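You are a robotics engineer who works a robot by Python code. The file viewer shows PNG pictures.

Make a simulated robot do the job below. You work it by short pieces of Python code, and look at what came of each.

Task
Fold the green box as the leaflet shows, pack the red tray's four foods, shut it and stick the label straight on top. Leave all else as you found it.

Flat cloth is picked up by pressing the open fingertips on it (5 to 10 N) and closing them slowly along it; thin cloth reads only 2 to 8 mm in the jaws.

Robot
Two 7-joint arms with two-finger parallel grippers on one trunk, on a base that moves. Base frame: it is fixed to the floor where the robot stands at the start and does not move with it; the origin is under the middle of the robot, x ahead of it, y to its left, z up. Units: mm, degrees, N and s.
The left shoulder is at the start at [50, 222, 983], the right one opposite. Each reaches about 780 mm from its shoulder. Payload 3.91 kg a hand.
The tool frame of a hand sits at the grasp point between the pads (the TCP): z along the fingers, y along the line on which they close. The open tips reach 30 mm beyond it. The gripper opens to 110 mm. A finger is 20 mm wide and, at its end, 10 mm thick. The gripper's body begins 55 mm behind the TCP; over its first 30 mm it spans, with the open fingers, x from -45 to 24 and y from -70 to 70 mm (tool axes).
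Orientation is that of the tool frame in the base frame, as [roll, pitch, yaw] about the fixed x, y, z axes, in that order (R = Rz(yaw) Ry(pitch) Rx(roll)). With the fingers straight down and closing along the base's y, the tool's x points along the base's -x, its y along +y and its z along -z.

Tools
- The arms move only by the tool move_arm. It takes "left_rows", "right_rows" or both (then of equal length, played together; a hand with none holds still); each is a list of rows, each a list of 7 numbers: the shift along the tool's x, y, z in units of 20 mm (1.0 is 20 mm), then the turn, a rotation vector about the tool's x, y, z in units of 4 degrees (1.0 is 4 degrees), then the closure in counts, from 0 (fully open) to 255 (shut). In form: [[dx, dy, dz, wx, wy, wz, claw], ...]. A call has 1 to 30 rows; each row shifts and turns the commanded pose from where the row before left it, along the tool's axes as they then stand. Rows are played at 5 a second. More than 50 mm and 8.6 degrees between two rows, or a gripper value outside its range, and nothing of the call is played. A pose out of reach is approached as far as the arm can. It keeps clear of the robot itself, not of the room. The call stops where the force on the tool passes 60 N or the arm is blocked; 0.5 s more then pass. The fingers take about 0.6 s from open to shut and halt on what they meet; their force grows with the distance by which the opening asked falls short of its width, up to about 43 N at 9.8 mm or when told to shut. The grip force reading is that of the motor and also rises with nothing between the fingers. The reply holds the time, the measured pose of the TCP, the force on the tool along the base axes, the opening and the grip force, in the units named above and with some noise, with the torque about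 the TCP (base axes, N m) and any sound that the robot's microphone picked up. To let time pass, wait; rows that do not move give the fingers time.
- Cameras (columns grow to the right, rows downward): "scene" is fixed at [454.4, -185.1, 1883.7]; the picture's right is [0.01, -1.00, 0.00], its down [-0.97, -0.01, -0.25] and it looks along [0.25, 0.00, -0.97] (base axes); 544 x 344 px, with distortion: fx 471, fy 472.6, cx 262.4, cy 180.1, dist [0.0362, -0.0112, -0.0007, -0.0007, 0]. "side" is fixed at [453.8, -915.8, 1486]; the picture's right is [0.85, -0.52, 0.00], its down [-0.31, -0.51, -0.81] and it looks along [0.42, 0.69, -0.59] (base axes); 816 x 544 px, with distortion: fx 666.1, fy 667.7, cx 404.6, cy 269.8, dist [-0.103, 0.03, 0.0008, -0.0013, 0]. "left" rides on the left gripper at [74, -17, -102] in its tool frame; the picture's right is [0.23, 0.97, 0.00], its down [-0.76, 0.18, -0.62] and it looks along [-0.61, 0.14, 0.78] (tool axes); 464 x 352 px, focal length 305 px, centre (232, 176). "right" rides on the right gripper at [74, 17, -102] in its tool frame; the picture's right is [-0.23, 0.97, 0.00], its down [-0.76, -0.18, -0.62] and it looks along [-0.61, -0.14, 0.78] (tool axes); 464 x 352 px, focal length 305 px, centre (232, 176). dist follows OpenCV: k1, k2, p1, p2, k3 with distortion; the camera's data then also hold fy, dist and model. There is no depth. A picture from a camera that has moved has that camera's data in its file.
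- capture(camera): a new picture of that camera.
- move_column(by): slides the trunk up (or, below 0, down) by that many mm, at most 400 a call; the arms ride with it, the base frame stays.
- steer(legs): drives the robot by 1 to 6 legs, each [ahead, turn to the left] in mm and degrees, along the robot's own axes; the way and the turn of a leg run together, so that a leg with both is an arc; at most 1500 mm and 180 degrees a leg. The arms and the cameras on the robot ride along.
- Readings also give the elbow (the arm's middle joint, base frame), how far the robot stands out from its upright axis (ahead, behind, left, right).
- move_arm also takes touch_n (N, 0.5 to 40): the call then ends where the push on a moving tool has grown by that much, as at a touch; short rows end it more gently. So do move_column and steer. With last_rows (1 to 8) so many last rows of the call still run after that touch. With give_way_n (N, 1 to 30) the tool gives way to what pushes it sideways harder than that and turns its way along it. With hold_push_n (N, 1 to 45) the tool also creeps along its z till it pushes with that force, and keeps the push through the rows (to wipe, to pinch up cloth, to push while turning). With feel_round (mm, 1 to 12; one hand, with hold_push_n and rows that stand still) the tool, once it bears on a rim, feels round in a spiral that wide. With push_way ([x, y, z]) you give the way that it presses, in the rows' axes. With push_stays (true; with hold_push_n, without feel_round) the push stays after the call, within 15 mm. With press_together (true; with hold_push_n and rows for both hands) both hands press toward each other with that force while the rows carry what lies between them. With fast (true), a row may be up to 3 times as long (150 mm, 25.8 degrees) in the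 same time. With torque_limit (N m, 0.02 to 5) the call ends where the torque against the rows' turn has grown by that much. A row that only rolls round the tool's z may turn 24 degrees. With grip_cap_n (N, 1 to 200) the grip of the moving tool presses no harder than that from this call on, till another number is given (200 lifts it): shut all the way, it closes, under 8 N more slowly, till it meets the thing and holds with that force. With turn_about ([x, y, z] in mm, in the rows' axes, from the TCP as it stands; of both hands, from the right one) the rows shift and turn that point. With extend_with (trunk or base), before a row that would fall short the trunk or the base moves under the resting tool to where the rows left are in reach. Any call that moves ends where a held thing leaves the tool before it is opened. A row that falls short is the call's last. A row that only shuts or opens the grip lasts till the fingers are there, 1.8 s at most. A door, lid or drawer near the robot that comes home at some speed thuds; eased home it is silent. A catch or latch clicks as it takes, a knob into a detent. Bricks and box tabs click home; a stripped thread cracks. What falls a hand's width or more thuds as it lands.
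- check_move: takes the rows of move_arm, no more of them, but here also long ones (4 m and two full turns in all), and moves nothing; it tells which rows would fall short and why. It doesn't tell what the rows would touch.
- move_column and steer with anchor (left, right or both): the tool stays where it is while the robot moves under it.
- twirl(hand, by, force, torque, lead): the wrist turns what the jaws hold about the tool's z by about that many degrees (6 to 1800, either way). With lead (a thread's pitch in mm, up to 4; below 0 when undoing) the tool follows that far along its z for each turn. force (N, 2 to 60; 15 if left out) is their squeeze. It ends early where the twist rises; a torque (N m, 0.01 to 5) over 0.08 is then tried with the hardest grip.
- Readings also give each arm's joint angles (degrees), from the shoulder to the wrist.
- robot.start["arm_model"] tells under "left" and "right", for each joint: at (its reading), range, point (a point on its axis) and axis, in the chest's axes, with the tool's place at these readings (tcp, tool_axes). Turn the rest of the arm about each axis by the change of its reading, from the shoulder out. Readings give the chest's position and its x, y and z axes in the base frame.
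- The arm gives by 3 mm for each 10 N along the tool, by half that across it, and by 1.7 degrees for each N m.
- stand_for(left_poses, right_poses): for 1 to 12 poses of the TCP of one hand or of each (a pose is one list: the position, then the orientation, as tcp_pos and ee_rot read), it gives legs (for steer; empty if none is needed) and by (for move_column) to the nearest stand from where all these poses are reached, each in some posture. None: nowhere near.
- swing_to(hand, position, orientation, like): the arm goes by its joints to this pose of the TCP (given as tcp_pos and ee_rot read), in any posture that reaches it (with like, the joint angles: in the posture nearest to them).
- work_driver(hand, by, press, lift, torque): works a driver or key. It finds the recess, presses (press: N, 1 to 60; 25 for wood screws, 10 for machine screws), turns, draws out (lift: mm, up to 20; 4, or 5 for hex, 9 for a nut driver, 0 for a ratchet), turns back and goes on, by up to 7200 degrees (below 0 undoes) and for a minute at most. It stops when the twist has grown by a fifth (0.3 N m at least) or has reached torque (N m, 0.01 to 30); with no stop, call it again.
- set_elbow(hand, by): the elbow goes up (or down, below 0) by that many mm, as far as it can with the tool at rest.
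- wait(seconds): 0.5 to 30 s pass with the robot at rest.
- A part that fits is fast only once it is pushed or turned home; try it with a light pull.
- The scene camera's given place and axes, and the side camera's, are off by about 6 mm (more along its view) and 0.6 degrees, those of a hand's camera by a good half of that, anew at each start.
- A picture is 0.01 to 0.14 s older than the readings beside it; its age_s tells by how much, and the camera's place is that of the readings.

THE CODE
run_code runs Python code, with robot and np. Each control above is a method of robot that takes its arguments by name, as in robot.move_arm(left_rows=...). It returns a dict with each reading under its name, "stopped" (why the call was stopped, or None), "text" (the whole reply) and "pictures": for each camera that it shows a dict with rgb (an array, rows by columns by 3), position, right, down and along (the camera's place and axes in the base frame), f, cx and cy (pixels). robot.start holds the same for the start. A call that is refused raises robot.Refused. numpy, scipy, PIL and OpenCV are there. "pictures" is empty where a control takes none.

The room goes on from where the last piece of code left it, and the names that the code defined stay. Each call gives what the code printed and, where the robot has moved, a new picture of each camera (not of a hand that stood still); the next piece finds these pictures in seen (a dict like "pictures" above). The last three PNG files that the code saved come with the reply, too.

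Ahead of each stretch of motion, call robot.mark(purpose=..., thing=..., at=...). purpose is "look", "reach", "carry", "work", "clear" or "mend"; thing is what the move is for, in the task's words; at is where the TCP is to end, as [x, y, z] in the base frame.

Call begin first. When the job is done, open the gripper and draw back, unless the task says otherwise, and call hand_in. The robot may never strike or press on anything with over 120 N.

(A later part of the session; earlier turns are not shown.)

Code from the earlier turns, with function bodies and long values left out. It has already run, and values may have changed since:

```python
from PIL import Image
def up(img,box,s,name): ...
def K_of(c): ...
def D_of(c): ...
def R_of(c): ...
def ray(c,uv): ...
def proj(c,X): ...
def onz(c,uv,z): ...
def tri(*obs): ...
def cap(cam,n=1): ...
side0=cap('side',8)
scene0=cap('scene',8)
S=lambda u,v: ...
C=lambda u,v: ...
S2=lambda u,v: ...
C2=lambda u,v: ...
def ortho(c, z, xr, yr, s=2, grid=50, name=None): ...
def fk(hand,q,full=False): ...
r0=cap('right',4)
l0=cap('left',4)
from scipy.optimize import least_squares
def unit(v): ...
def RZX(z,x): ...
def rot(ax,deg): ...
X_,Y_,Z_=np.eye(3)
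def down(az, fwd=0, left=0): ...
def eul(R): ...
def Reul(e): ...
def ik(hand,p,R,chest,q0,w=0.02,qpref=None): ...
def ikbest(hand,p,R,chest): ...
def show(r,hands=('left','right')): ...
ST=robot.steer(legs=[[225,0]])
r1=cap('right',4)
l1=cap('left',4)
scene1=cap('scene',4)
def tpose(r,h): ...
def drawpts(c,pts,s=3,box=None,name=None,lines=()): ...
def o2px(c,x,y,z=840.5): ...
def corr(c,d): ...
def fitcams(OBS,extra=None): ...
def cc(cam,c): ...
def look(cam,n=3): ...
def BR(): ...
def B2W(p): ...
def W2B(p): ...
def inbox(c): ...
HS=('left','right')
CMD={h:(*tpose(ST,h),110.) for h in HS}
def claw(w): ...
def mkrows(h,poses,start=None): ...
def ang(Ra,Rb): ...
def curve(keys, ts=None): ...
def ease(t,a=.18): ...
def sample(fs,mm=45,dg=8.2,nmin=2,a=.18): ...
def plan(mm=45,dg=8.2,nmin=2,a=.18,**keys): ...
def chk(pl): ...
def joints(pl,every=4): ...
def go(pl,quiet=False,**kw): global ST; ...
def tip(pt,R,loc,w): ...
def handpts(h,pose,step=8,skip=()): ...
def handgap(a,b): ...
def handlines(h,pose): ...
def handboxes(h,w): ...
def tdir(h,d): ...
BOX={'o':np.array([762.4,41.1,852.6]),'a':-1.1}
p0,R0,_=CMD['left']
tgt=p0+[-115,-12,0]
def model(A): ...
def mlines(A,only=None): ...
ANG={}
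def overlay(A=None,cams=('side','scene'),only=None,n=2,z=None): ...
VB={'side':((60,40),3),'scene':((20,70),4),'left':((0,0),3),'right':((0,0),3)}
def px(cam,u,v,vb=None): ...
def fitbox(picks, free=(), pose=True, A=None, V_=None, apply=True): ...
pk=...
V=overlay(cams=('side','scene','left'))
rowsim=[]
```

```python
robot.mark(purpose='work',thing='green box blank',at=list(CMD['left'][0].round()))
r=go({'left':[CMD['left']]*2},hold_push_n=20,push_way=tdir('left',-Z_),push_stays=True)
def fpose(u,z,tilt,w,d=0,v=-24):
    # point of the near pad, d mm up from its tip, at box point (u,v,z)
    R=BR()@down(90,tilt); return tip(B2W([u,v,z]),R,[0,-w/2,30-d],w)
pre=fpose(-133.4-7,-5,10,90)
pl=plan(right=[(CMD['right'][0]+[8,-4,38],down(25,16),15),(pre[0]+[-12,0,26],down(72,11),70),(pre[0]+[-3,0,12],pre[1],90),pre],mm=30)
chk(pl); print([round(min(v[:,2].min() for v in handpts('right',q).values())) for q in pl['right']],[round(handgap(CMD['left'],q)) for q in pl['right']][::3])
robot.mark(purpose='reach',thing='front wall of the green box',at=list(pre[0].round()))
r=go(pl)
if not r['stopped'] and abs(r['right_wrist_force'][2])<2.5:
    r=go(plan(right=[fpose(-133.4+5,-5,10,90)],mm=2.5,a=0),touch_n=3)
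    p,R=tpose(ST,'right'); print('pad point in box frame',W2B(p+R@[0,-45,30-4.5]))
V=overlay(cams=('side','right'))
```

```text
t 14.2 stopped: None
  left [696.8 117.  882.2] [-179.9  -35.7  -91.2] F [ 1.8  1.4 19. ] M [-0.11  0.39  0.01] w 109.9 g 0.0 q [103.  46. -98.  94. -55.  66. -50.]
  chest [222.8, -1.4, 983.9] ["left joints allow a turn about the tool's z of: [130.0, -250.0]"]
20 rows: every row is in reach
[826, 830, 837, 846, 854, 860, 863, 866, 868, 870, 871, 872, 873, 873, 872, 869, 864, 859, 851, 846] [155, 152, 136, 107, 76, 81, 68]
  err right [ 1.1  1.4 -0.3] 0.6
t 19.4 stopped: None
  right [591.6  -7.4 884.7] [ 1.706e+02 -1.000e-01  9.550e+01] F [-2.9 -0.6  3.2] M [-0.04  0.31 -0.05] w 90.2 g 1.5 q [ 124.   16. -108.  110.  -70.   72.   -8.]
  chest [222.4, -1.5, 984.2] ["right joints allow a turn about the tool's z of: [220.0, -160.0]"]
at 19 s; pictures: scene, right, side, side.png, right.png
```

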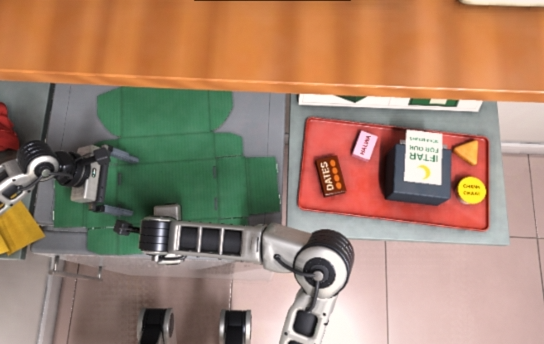

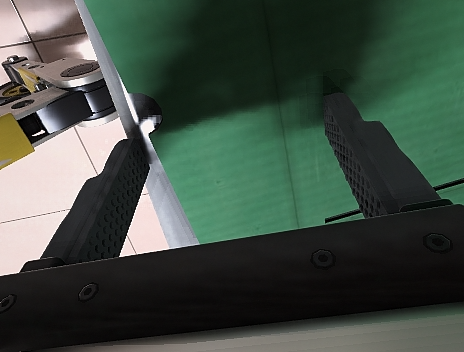

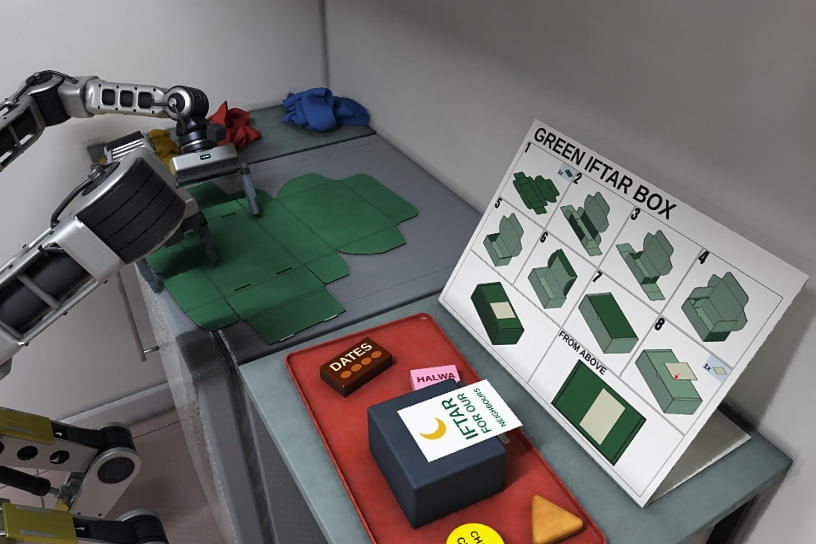

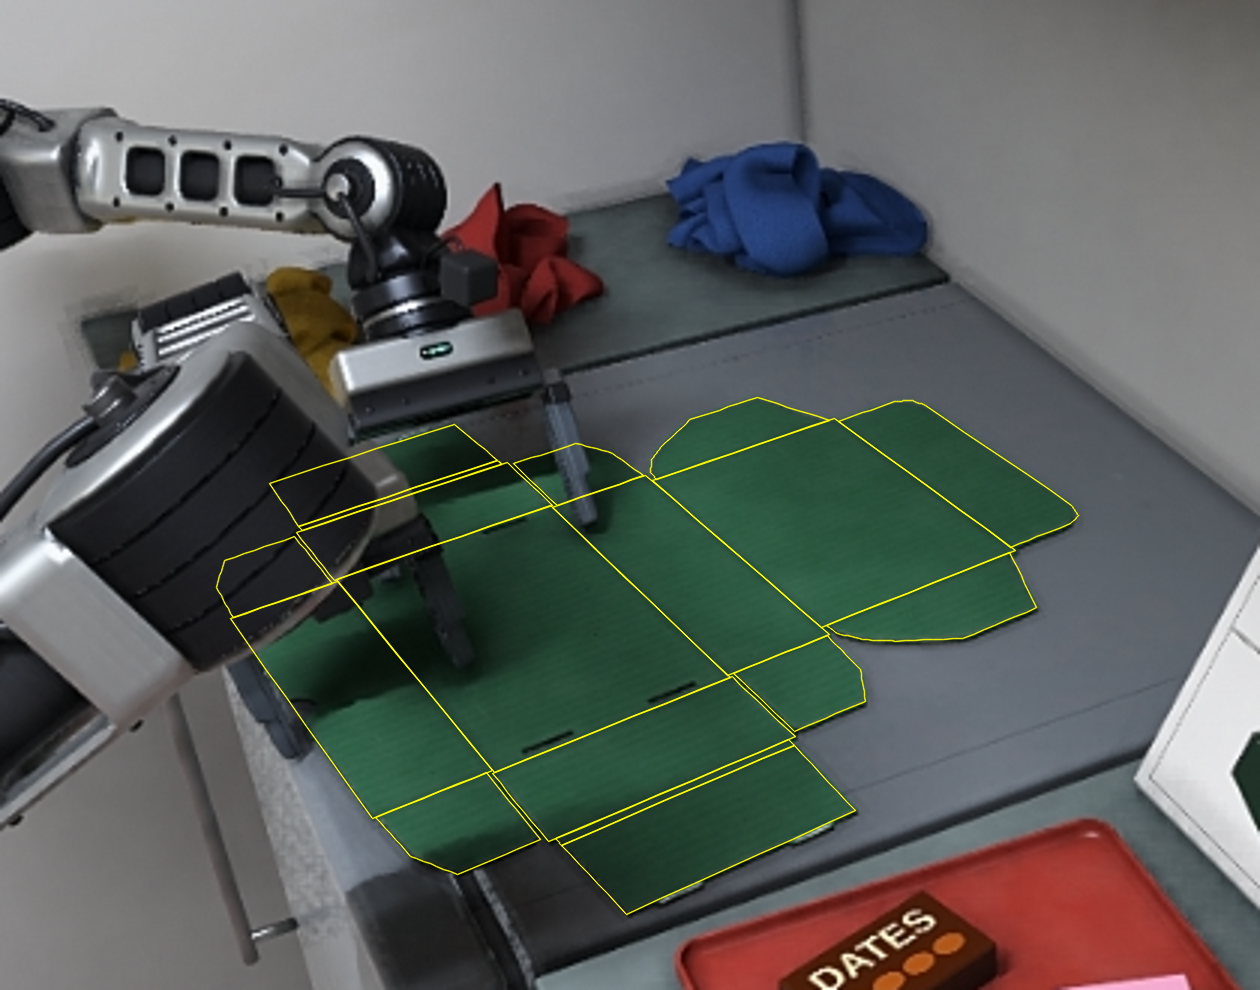

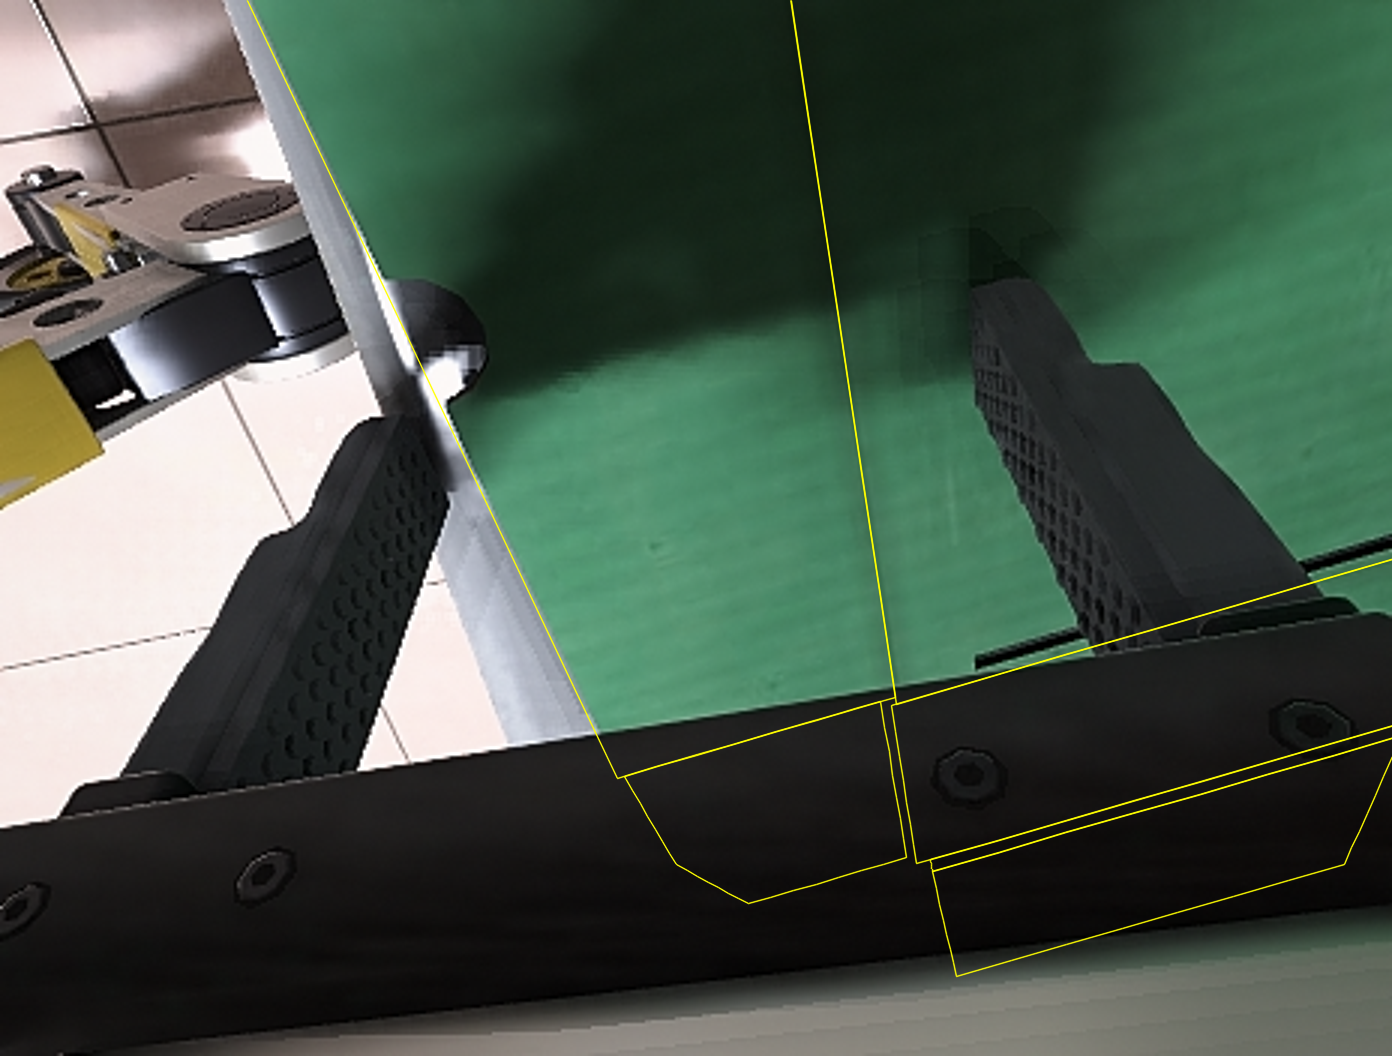

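```python
r=go({'right':[fpose(-133.4-5,-3.2,10,90)]})
r=go(plan(right=[fpose(-133.4+5,-3.2,10,90)],mm=2,a=0),touch_n=3)
p,R=tpose(ST,'right'); print('pad tip edge in box frame',W2B(p+R@[0,-45,30]))
show(ST,('left',))
V=overlay(cams=('right',))
```

```text
err right [ 2.6  2.3 -1.4] 0.5
t 19.9 stopped: None
  right [595.1  -6.3 885.4] [170.3  -0.3  95.6] F [ 0.2  0.1 -0.5] M [-0.03  0.03 -0.01] w 90.2 g 0.1 q [ 124.   16. -108.  110.  -70.   72.   -9.]
  chest [222.7, -1.4, 984.1] ["right joints allow a turn about the tool's z of: [220.0, -160.0]"]
t 21.3 stopped: stopped in row 5 (right hand): the force on the tool changed by as much as was asked; the commanded pose now lies on the row's line, as far along as the tool got
  right [598.   -8.8 886.1] [170.2  -0.2  95.7] F [-1.3  0.2  0. ] M [ 0.01  0.03 -0.03] w 90.0 g 1.0 q [ 124.   16. -108.  109.  -70.   72.   -9.]
  chest [222.7, -1.4, 984.1] ["right joints allow a turn about the tool's z of: [220.0, -160.0]", "stopped in row 5 (right hand): the force on the tool changed by as much as was asked; the commanded pose now lies on the row's line, as far along as the tool got"]
pad tip edge in box frame [-133.07108928  -24.80948964   -3.72143765]
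t 21.3 stopped: stopped in row 5 (right hand): the force on the tool changed by as much as was asked; the commanded pose now lies on the row's line, as far along as the tool got
  left [696.8 117.1 882.2] [-179.9  -35.8  -91.1] F [ 1.3  1.8 21. ] M [-0.14  0.39  0.01] w 109.9 g 0.0 q [102.  46. -98.  94. -55.  66. -50.]
  chest [222.7, -1.4, 984.1] ["right joints allow a turn about the tool's z of: [220.0, -160.0]", "stopped in row 5 (right hand): the force on the tool changed by as much as was asked; the commanded pose now lies on the row's line, as far along as the tool got"]
at 21 s; pictures: scene, right, side, right.png
```

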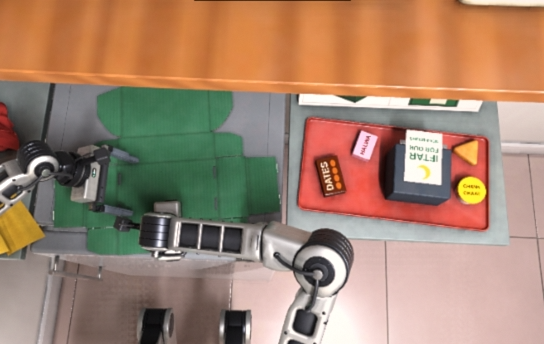

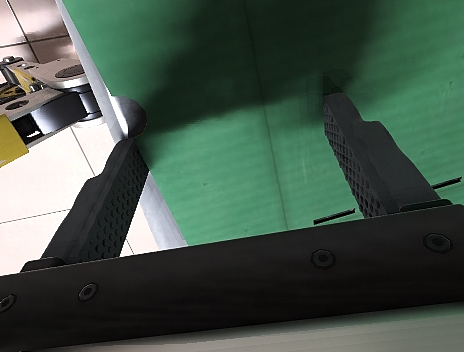

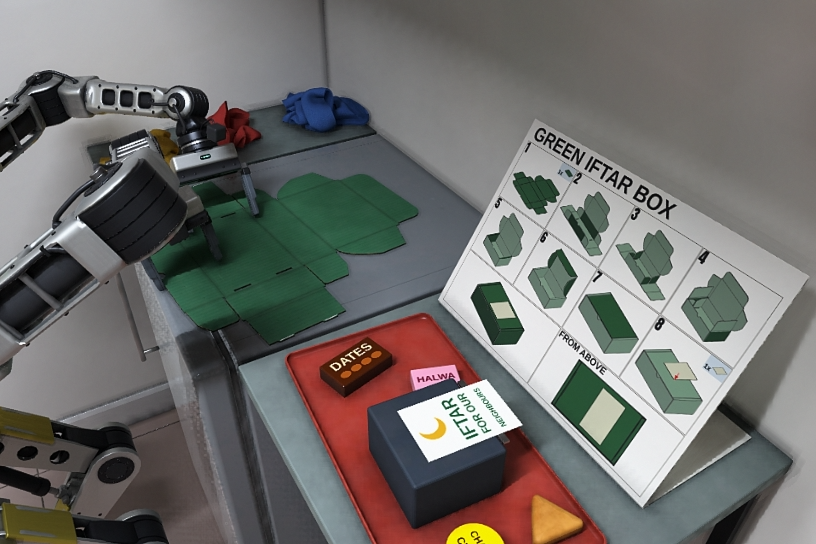

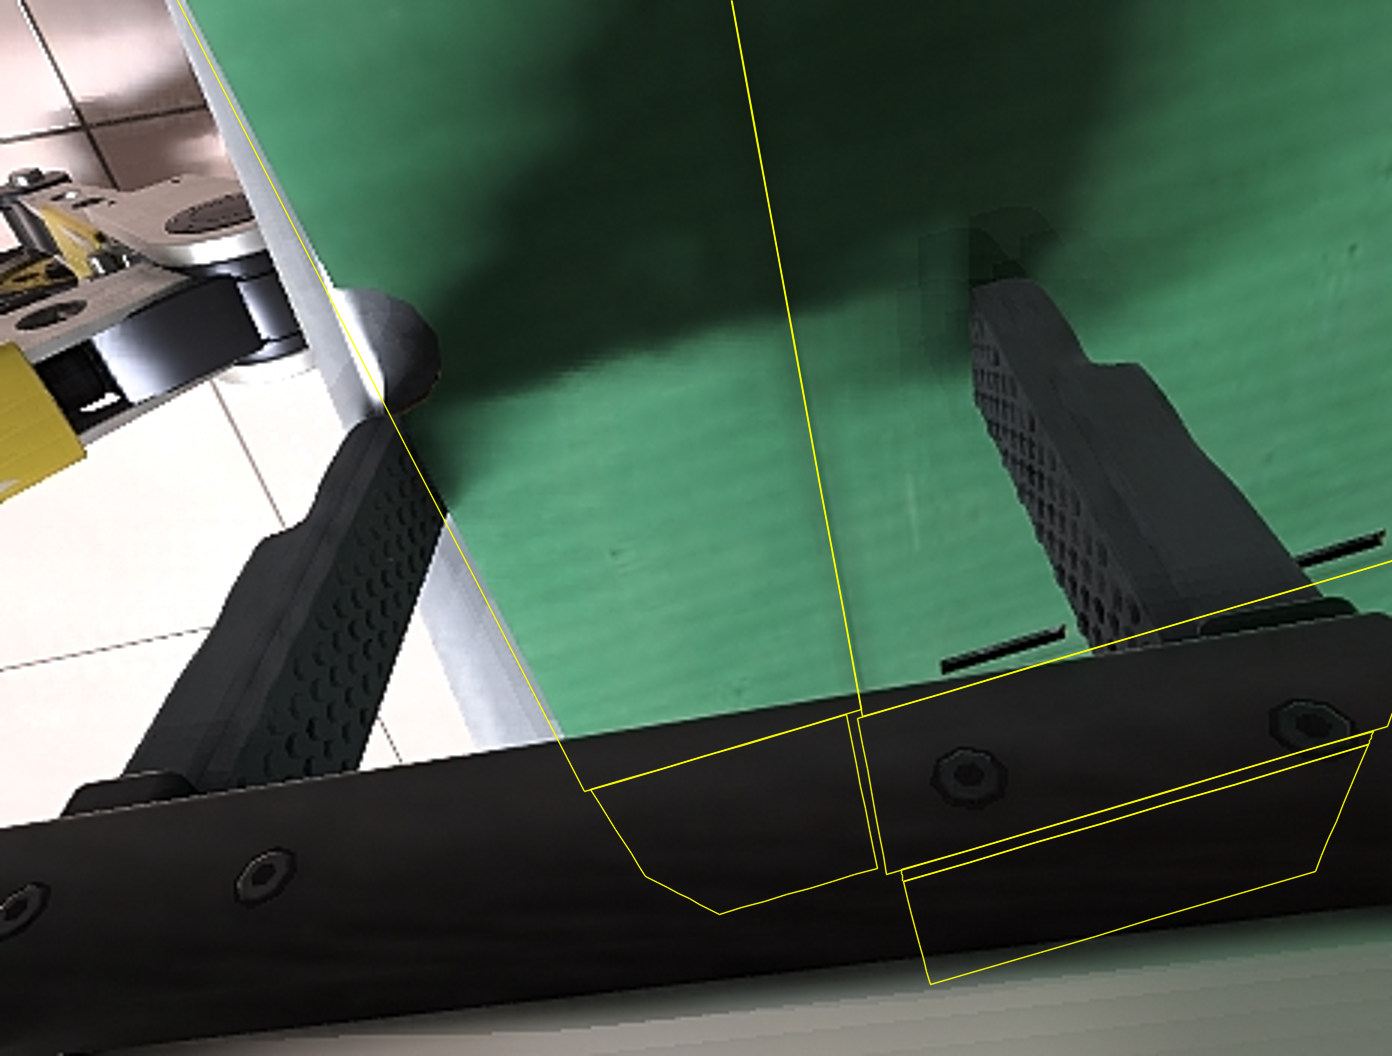

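```python
def sync(*hs):
    for h in hs or HS: CMD[h]=(*tpose(ST,h),CMD[h][2])
def farc(al,dl,d,tilt,w):
    a=np.radians(al); r_=64.7-dl
    return fpose(-68.8-r_*np.cos(a),-.8+r_*np.sin(a),tilt,w,d,v=-24.8)
ps=[farc(0,2.2,3,10,90)]+[farc(al,dl,3,10,90) for al,dl in [(2,2.4),(6,2.4),(12,2.4),(19,2.2),(26,2.),(33,1.5),(40,1.)]]
robot.mark(purpose='work',thing='front wall of the green box',at=list(ps[-1][0].round()))
r=go({'right':ps}); show(ST,('left',))
ANG['F']=40
V=overlay(cams=('side','right','left'))
```

```text
err right [-2.6  0.4 -1.3] 0.1
t 23.3 stopped: None
  right [611.2  -7.1 925.8] [1.701e+02 1.000e-01 9.530e+01] F [-5.4 -1.9 -1.2] M [-0.09  0.14  0.06] w 90.8 g 2.8 q [ 126.   16. -105.  103.  -66.   78.  -14.]
  chest [222.5, -1.5, 984.1] ["right joints allow a turn about the tool's z of: [220.0, -160.0]"]
t 23.3 stopped: None
  left [697.1 117.  882.2] [-179.9  -35.8  -90.6] F [ 1.9  0.8 20. ] M [-0.13  0.42  0.18] w 110.0 g 0.1 q [102.  46. -98.  94. -55.  66. -49.]
  chest [222.5, -1.5, 984.1] ["right joints allow a turn about the tool's z of: [220.0, -160.0]"]
at 23 s; pictures: scene, right, side, side.png, right.png, left.png
```

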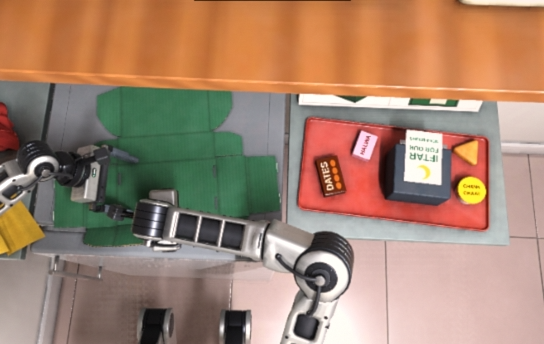

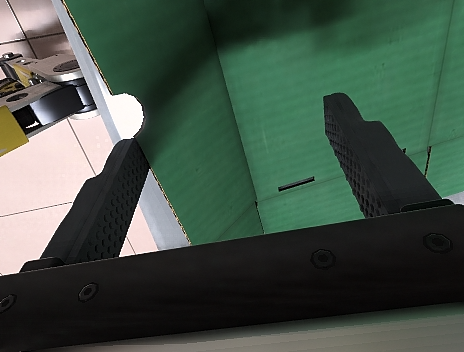

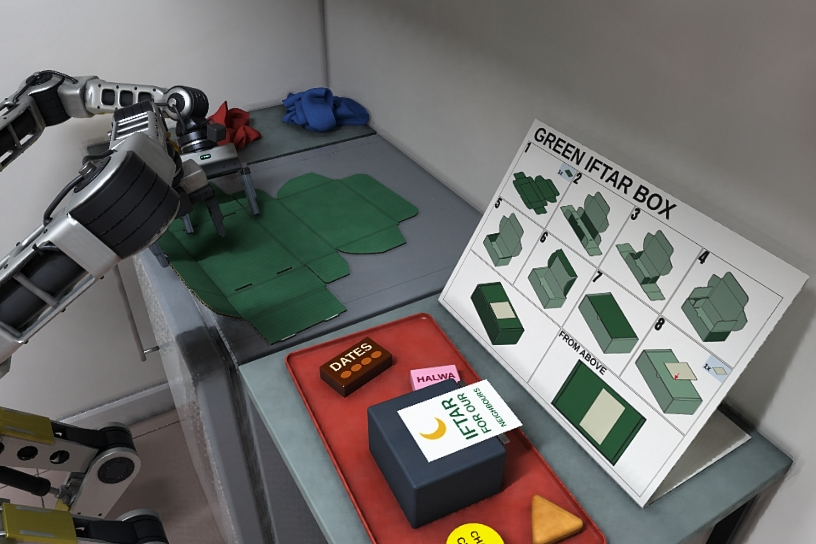

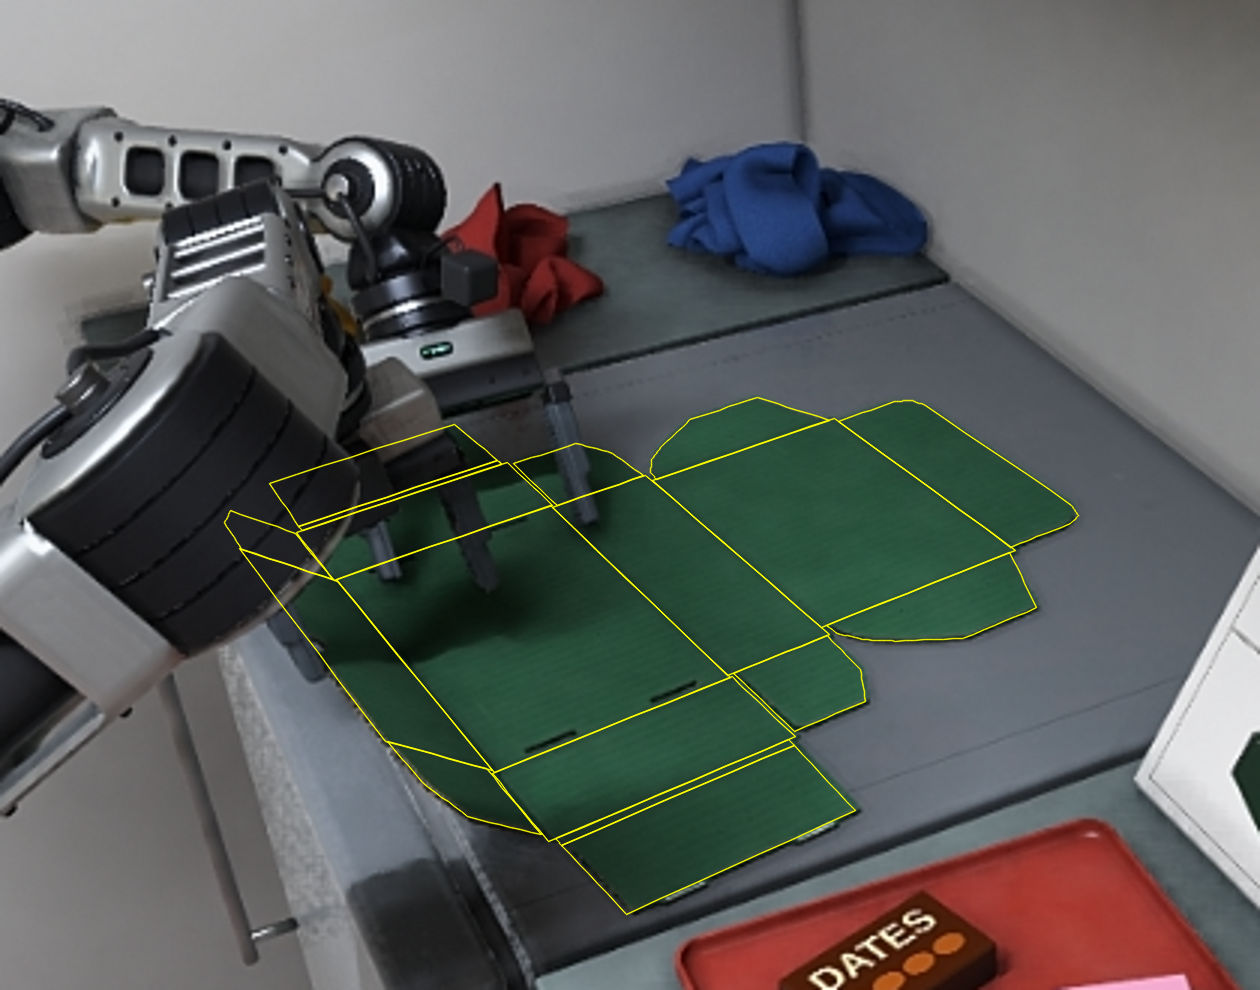

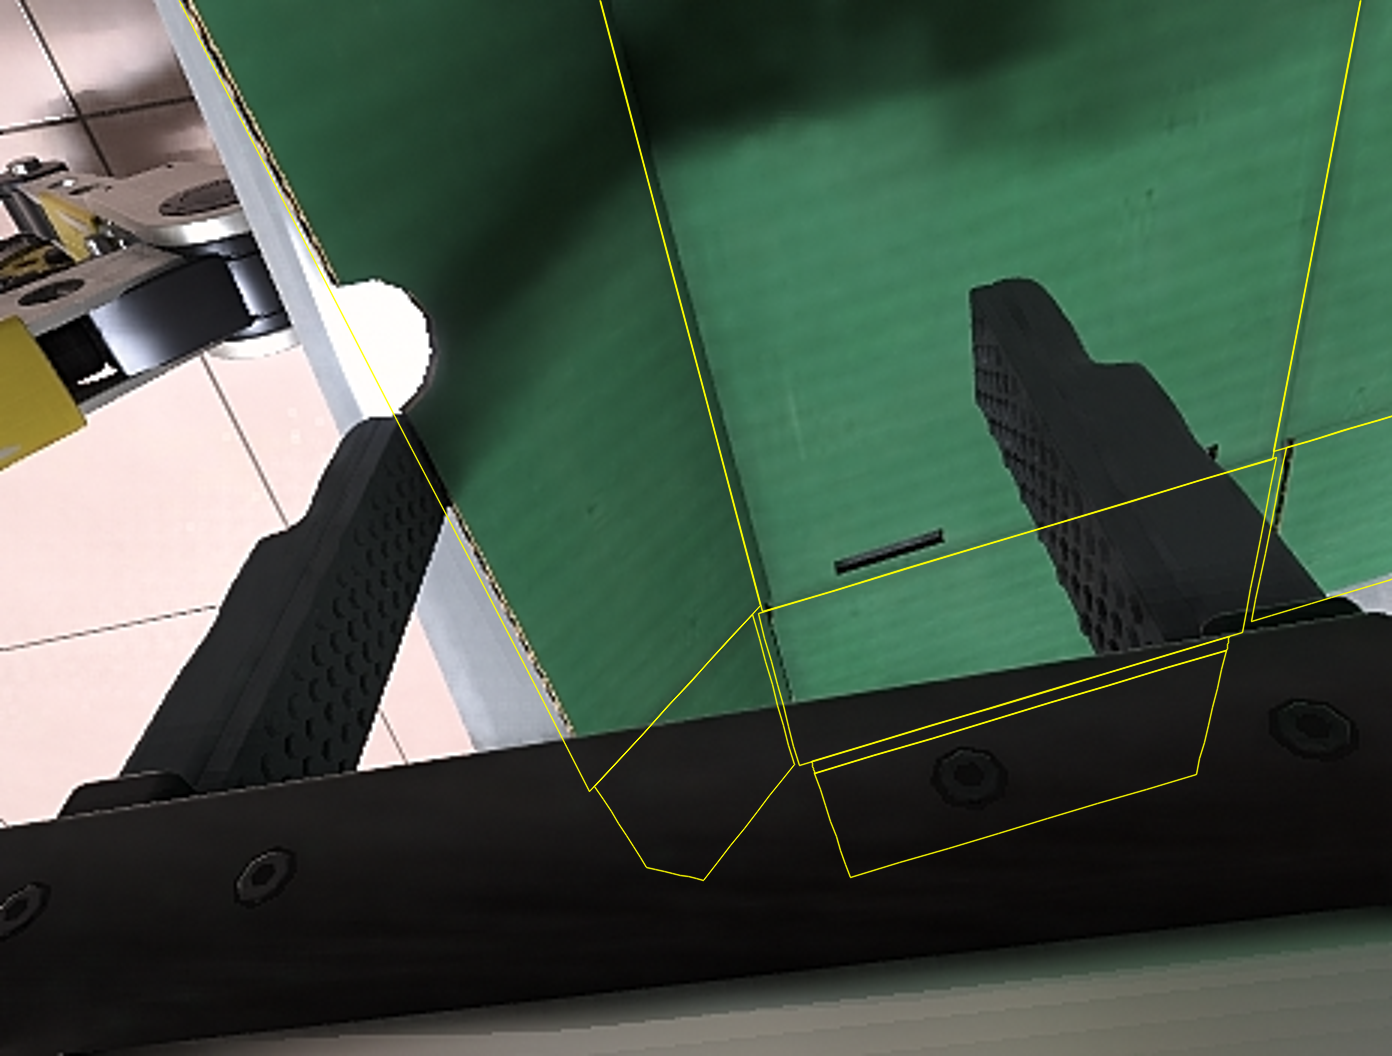

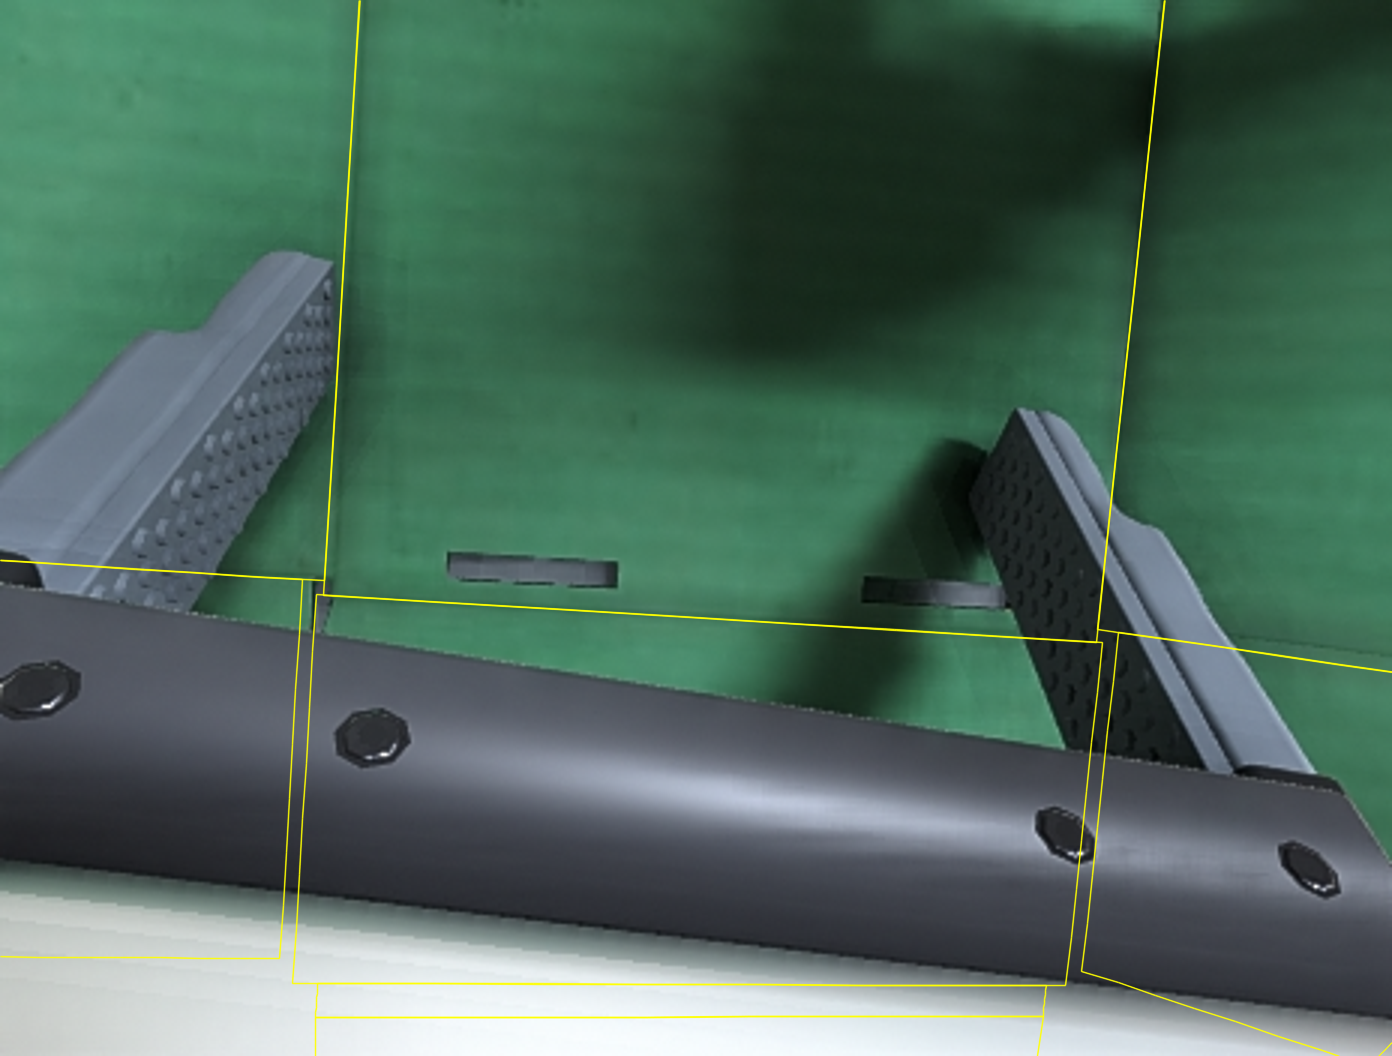

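```python
def meanF(h,n=6):
    F=[];M=[]
    for i in range(n):
        r=robot.capture(camera='scene')
        if h+'_wrist_force' not in r: return None
        F.append(r[h+'_wrist_force']);M.append(r[h+'_moment'])
    return np.mean(F,0).round(2),np.mean(M,0).round(3),np.std(F,0).round(2)
print(meanF('right'))
ps=[farc(al,dl,d,t,w) for al,dl,d,t,w in [(46,0,3,10,84),(53,0,3.5,10,76),(60,0,5,10,68),(66,0,9,9,60),(72,0,16,7,52),(77,0,24,5,44),(82,0,32,3,36),(86,0,38,1.5,30),(89,0,40,0,26)]]
print([round(handgap(CMD['left'],q)) for q in ps])
robot.mark(purpose='work',thing='front wall of the green box',at=list(ps[-1][0].round()))
r=go({'right':ps+[ps[-1]]*2}); show(ST,('left',))
ANG['F']=89
V=overlay(cams=('side','right','scene'))
```

```text
None
[74, 72, 69, 64, 56, 49, 44, 40, 36]
  err right [-0.9  1.3  0.8] 0.3
t 25.5 stopped: None
  right [633.9  -4.2 907.3] [179.9   0.2  95.2] F [-3.3 -0.6  0.8] M [ 0.01 -0.01  0.04] w 26.4 g 1.4 q [ 119.   13. -105.   91.  -62.   83.  -23.]
  chest [222.7, -1.5, 984.1] ["right joints allow a turn about the tool's z of: [220.0, -150.0]"]
t 25.5 stopped: None
  left [697.2 116.5 883.2] [-179.9  -35.9  -90.6] F [ 4.1  1.2 20.1] M [-0.12  0.4   0.18] w 109.5 g 0.1 q [102.  47. -98.  94. -55.  66. -49.]
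  chest [222.7, -1.5, 984.1] ["right joints allow a turn about the tool's z of: [220.0, -150.0]"]
at 26 s; pictures: scene, right, side, side.png, right.png, scene.png
```

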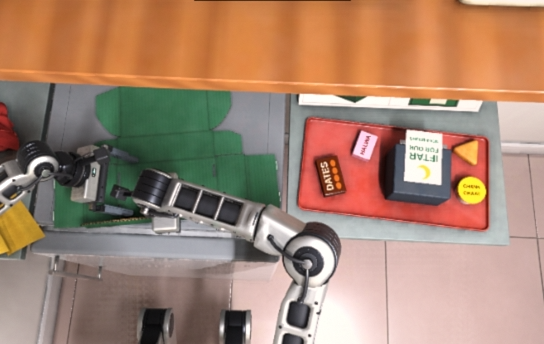

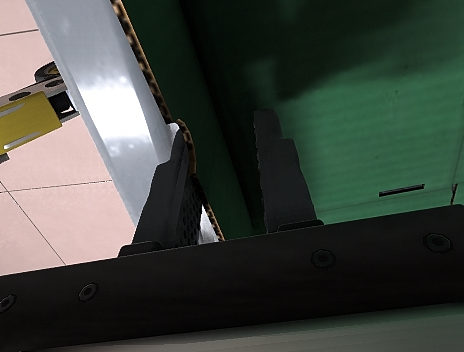

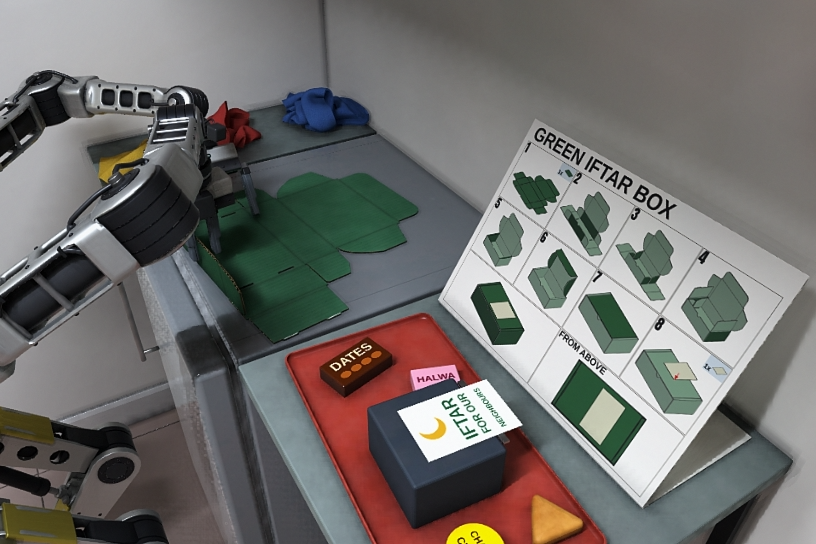

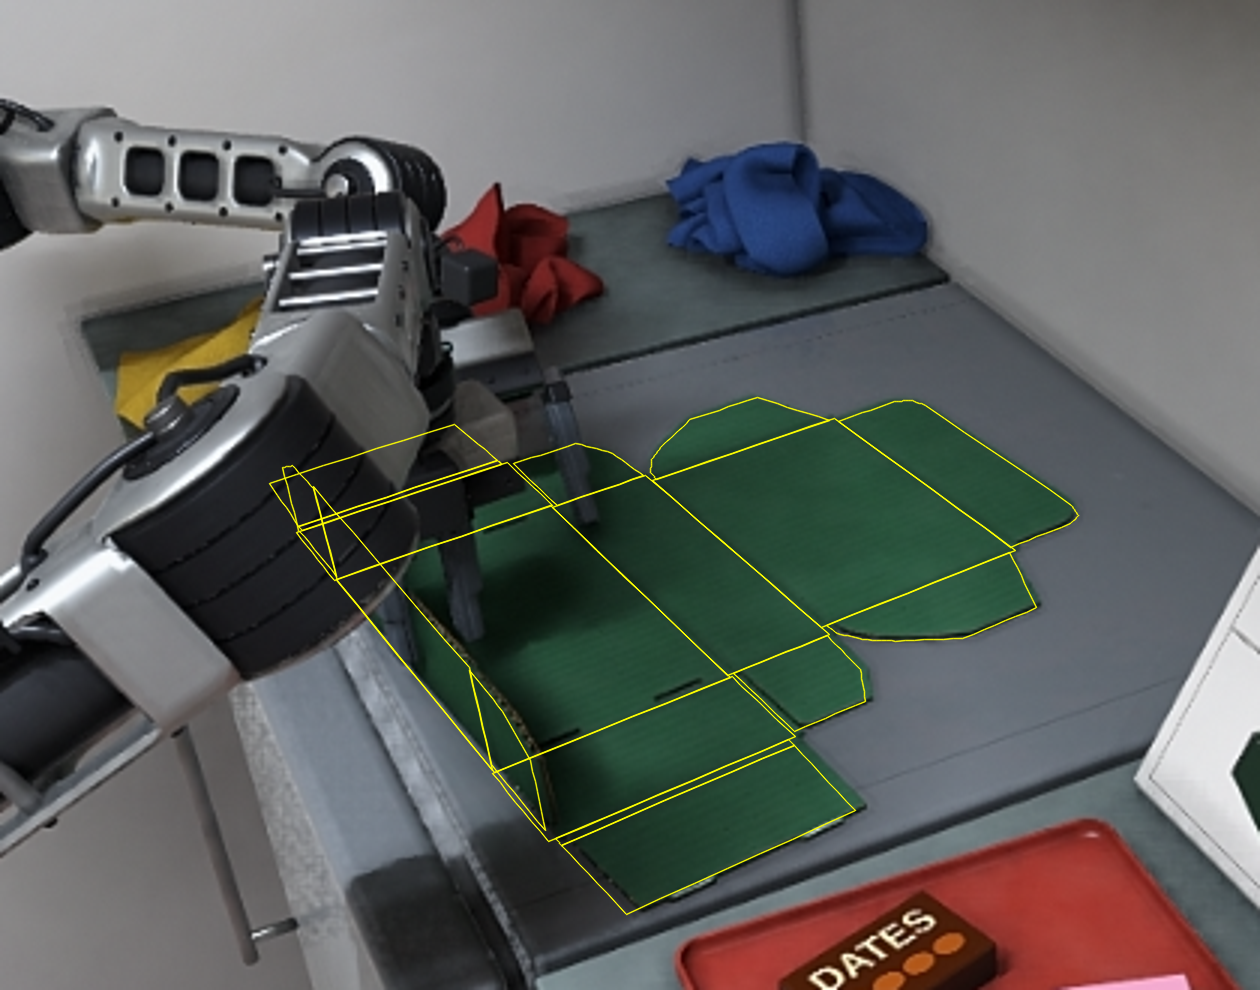

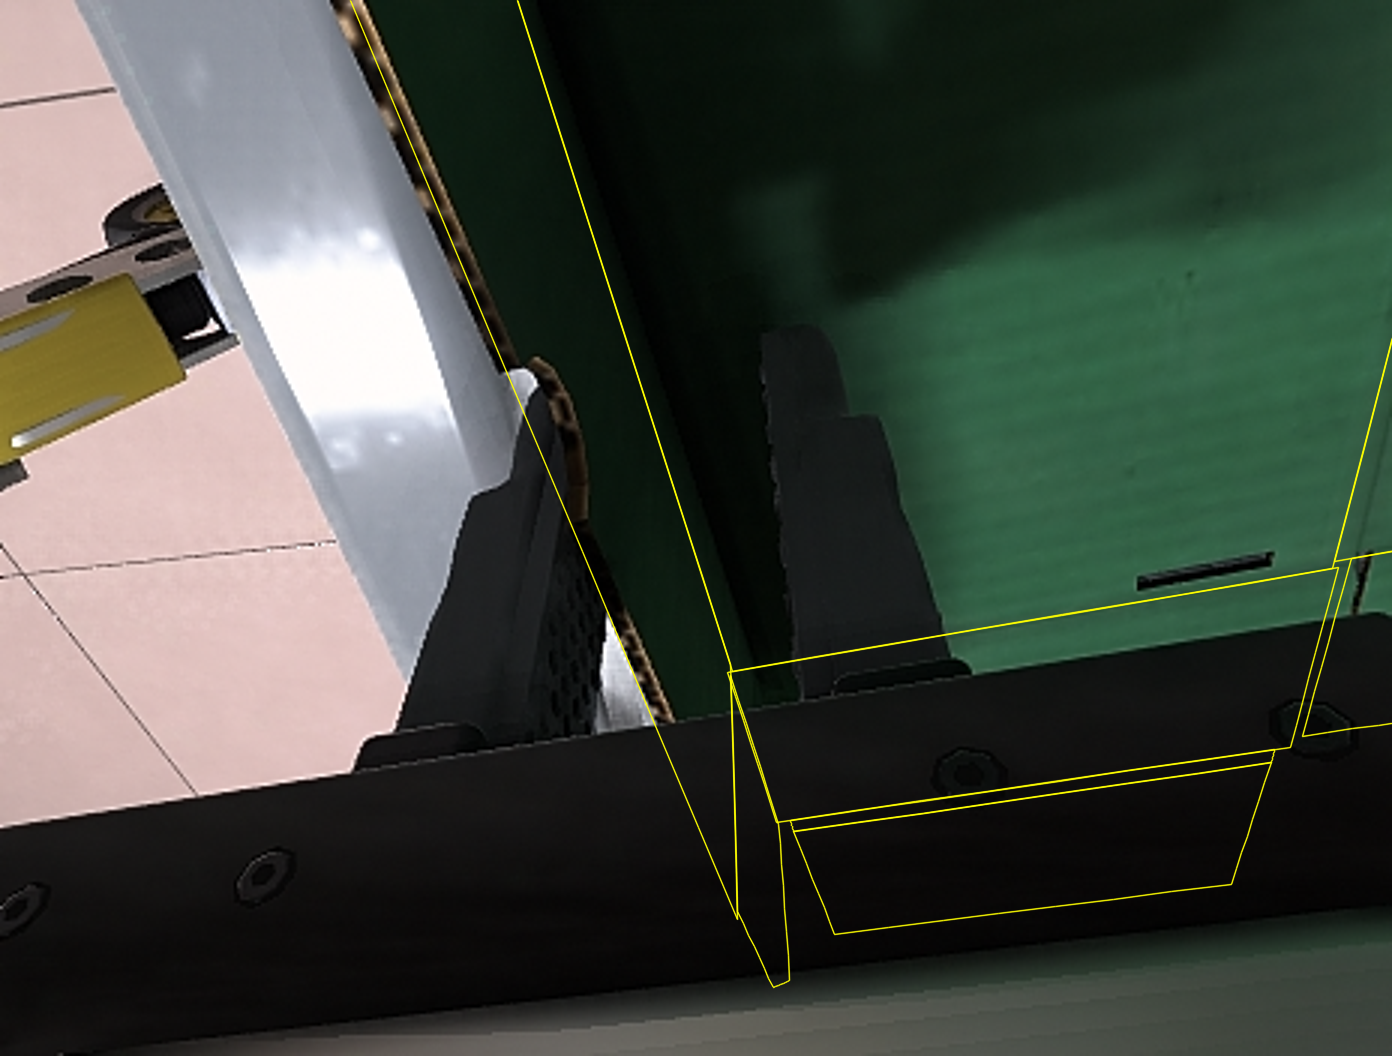

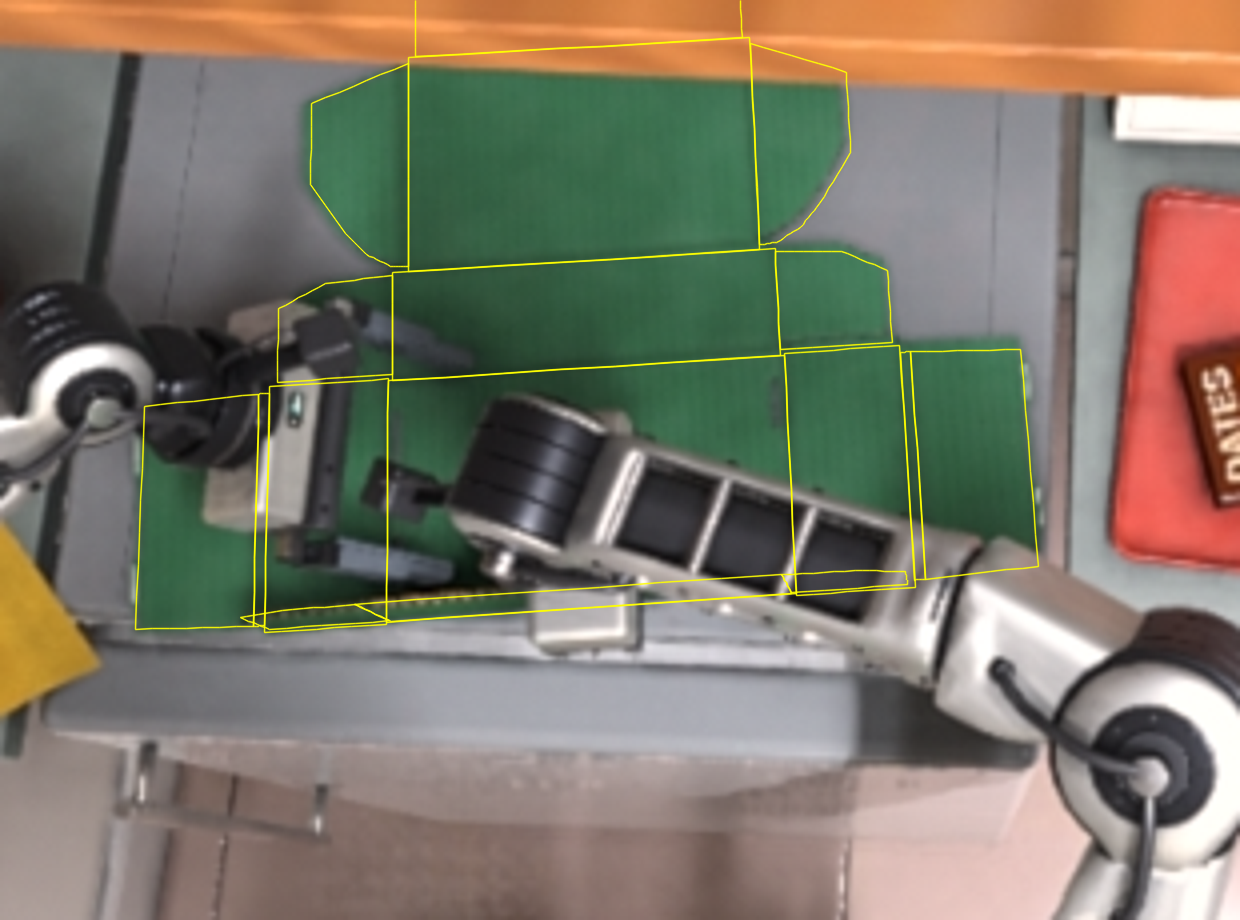

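```python
pk=[('side','base',ab,px('side',*uv)) for ab,uv in [((-63,-247.3),(637,907)),((63,-247.3),(865,807)),((36.5,-106.2),(677,689)),((241.4,-157),(1036,604))]]
pk+=[('right','base',(36.5,-106.2),px('right',1206,570)),('scene','base',(63,-247.3),px('scene',1019,340))]
fitbox(pk)
sync('right'); p,R,w=CMD['right']; pin=(p+R@[0,-12.3,0],R,0.)
robot.mark(purpose='work',thing='front wall of the green box',at=list(pin[0].round()))
r=go({'right':[(p+R@[0,-6,0],R,14.),pin,pin,pin]},grip_cap_n=40)
print('pinch in box frame',W2B(ST['right_tcp_pos']))
sync('left'); p,R,w=CMD['left']
def epose(sv,u,v,z,tilt,w,d=0,R=None):
    # outer pad's point (d up from its tip) at box point (u,sv*v,z); hand leans outward by tilt
    R=BR()@down(0,0,-sv*tilt) if R is None else R
    return tip(B2W([u,sv*v,z]),R,[0,-sv*w/2,30-d],w)
preL=epose(1,102,174+7,14,2.5,100)
pl=plan(left=[(p+[4,12,26],R,110),(p+[35,32,45],BR()@down(-55,0,-20),105),(preL[0]+[-8,4,18],BR()@down(-15,0,-6),100),preL],mm=30)
chk(pl); print([round(handgap(q,CMD['right'])) for q in pl['left']])
robot.mark(purpose='reach',thing='back wall of the green box',at=list(preL[0].round()))
r=go(pl); show(ST,('right',))
V=overlay(cams=('side','left','right'))
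```

```text
pose [691.8  25.    6. ] {} res mm [ 0.1  1.1 -0.9 -1.   0.1  0.4  1.8 -1.1 -1.  -0.  -0.6 -0.1]
  err right [ 2.9  1.5 -0.7] 1.1
t 26.4 stopped: None
  right [624.6  -3.8 906.6] [1.79e+02 1.00e-01 9.58e+01] F [ 2.3  3.2 -0.2] M [-0.04 -0.31  0.36] w 2.6 g 42.9 q [ 120.   14. -105.   95.  -62.   82.  -21.]
  chest [223.0, -1.3, 984.1] ["right joints allow a turn about the tool's z of: [220.0, -150.0]"]
pinch in box frame [-69.8066498  -21.61218974  54.        ]
22 rows: every row is in reach
[50, 52, 56, 55, 50, 42, 34, 31, 34, 38, 43, 48, 54, 62, 71, 80, 88, 92, 96, 97, 97, 97]
  err left [ -1.2  -0.5 -10.8] 1.0
t 31.2 stopped: None
  left [778.2 166.8 888. ] [178.4  -0.4   5.8] F [-0.5  0.3  0.8] M [-0.01  0.01 -0.02] w 101.0 g 0.1 q [ 116.   23. -120.   66.  -59.   83.   40.]
  chest [222.8, -0.2, 985.8] ["left joints allow a turn about the tool's z of: [210.0, -140.0]"]
t 31.2 stopped: None
  right [624.1  -5.1 907.5] [1.796e+02 1.000e-01 9.530e+01] F [1.2 1.1 2.7] M [ 0.07 -0.18  0.05] w 2.6 g 43.2 q [ 120.   14. -105.   95.  -62.   82.  -21.]
  chest [222.8, -0.2, 985.8] ["left joints allow a turn about the tool's z of: [210.0, -140.0]"]
at 31 s; pictures: scene, right, left, side, side.png, left.png, right.png
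```

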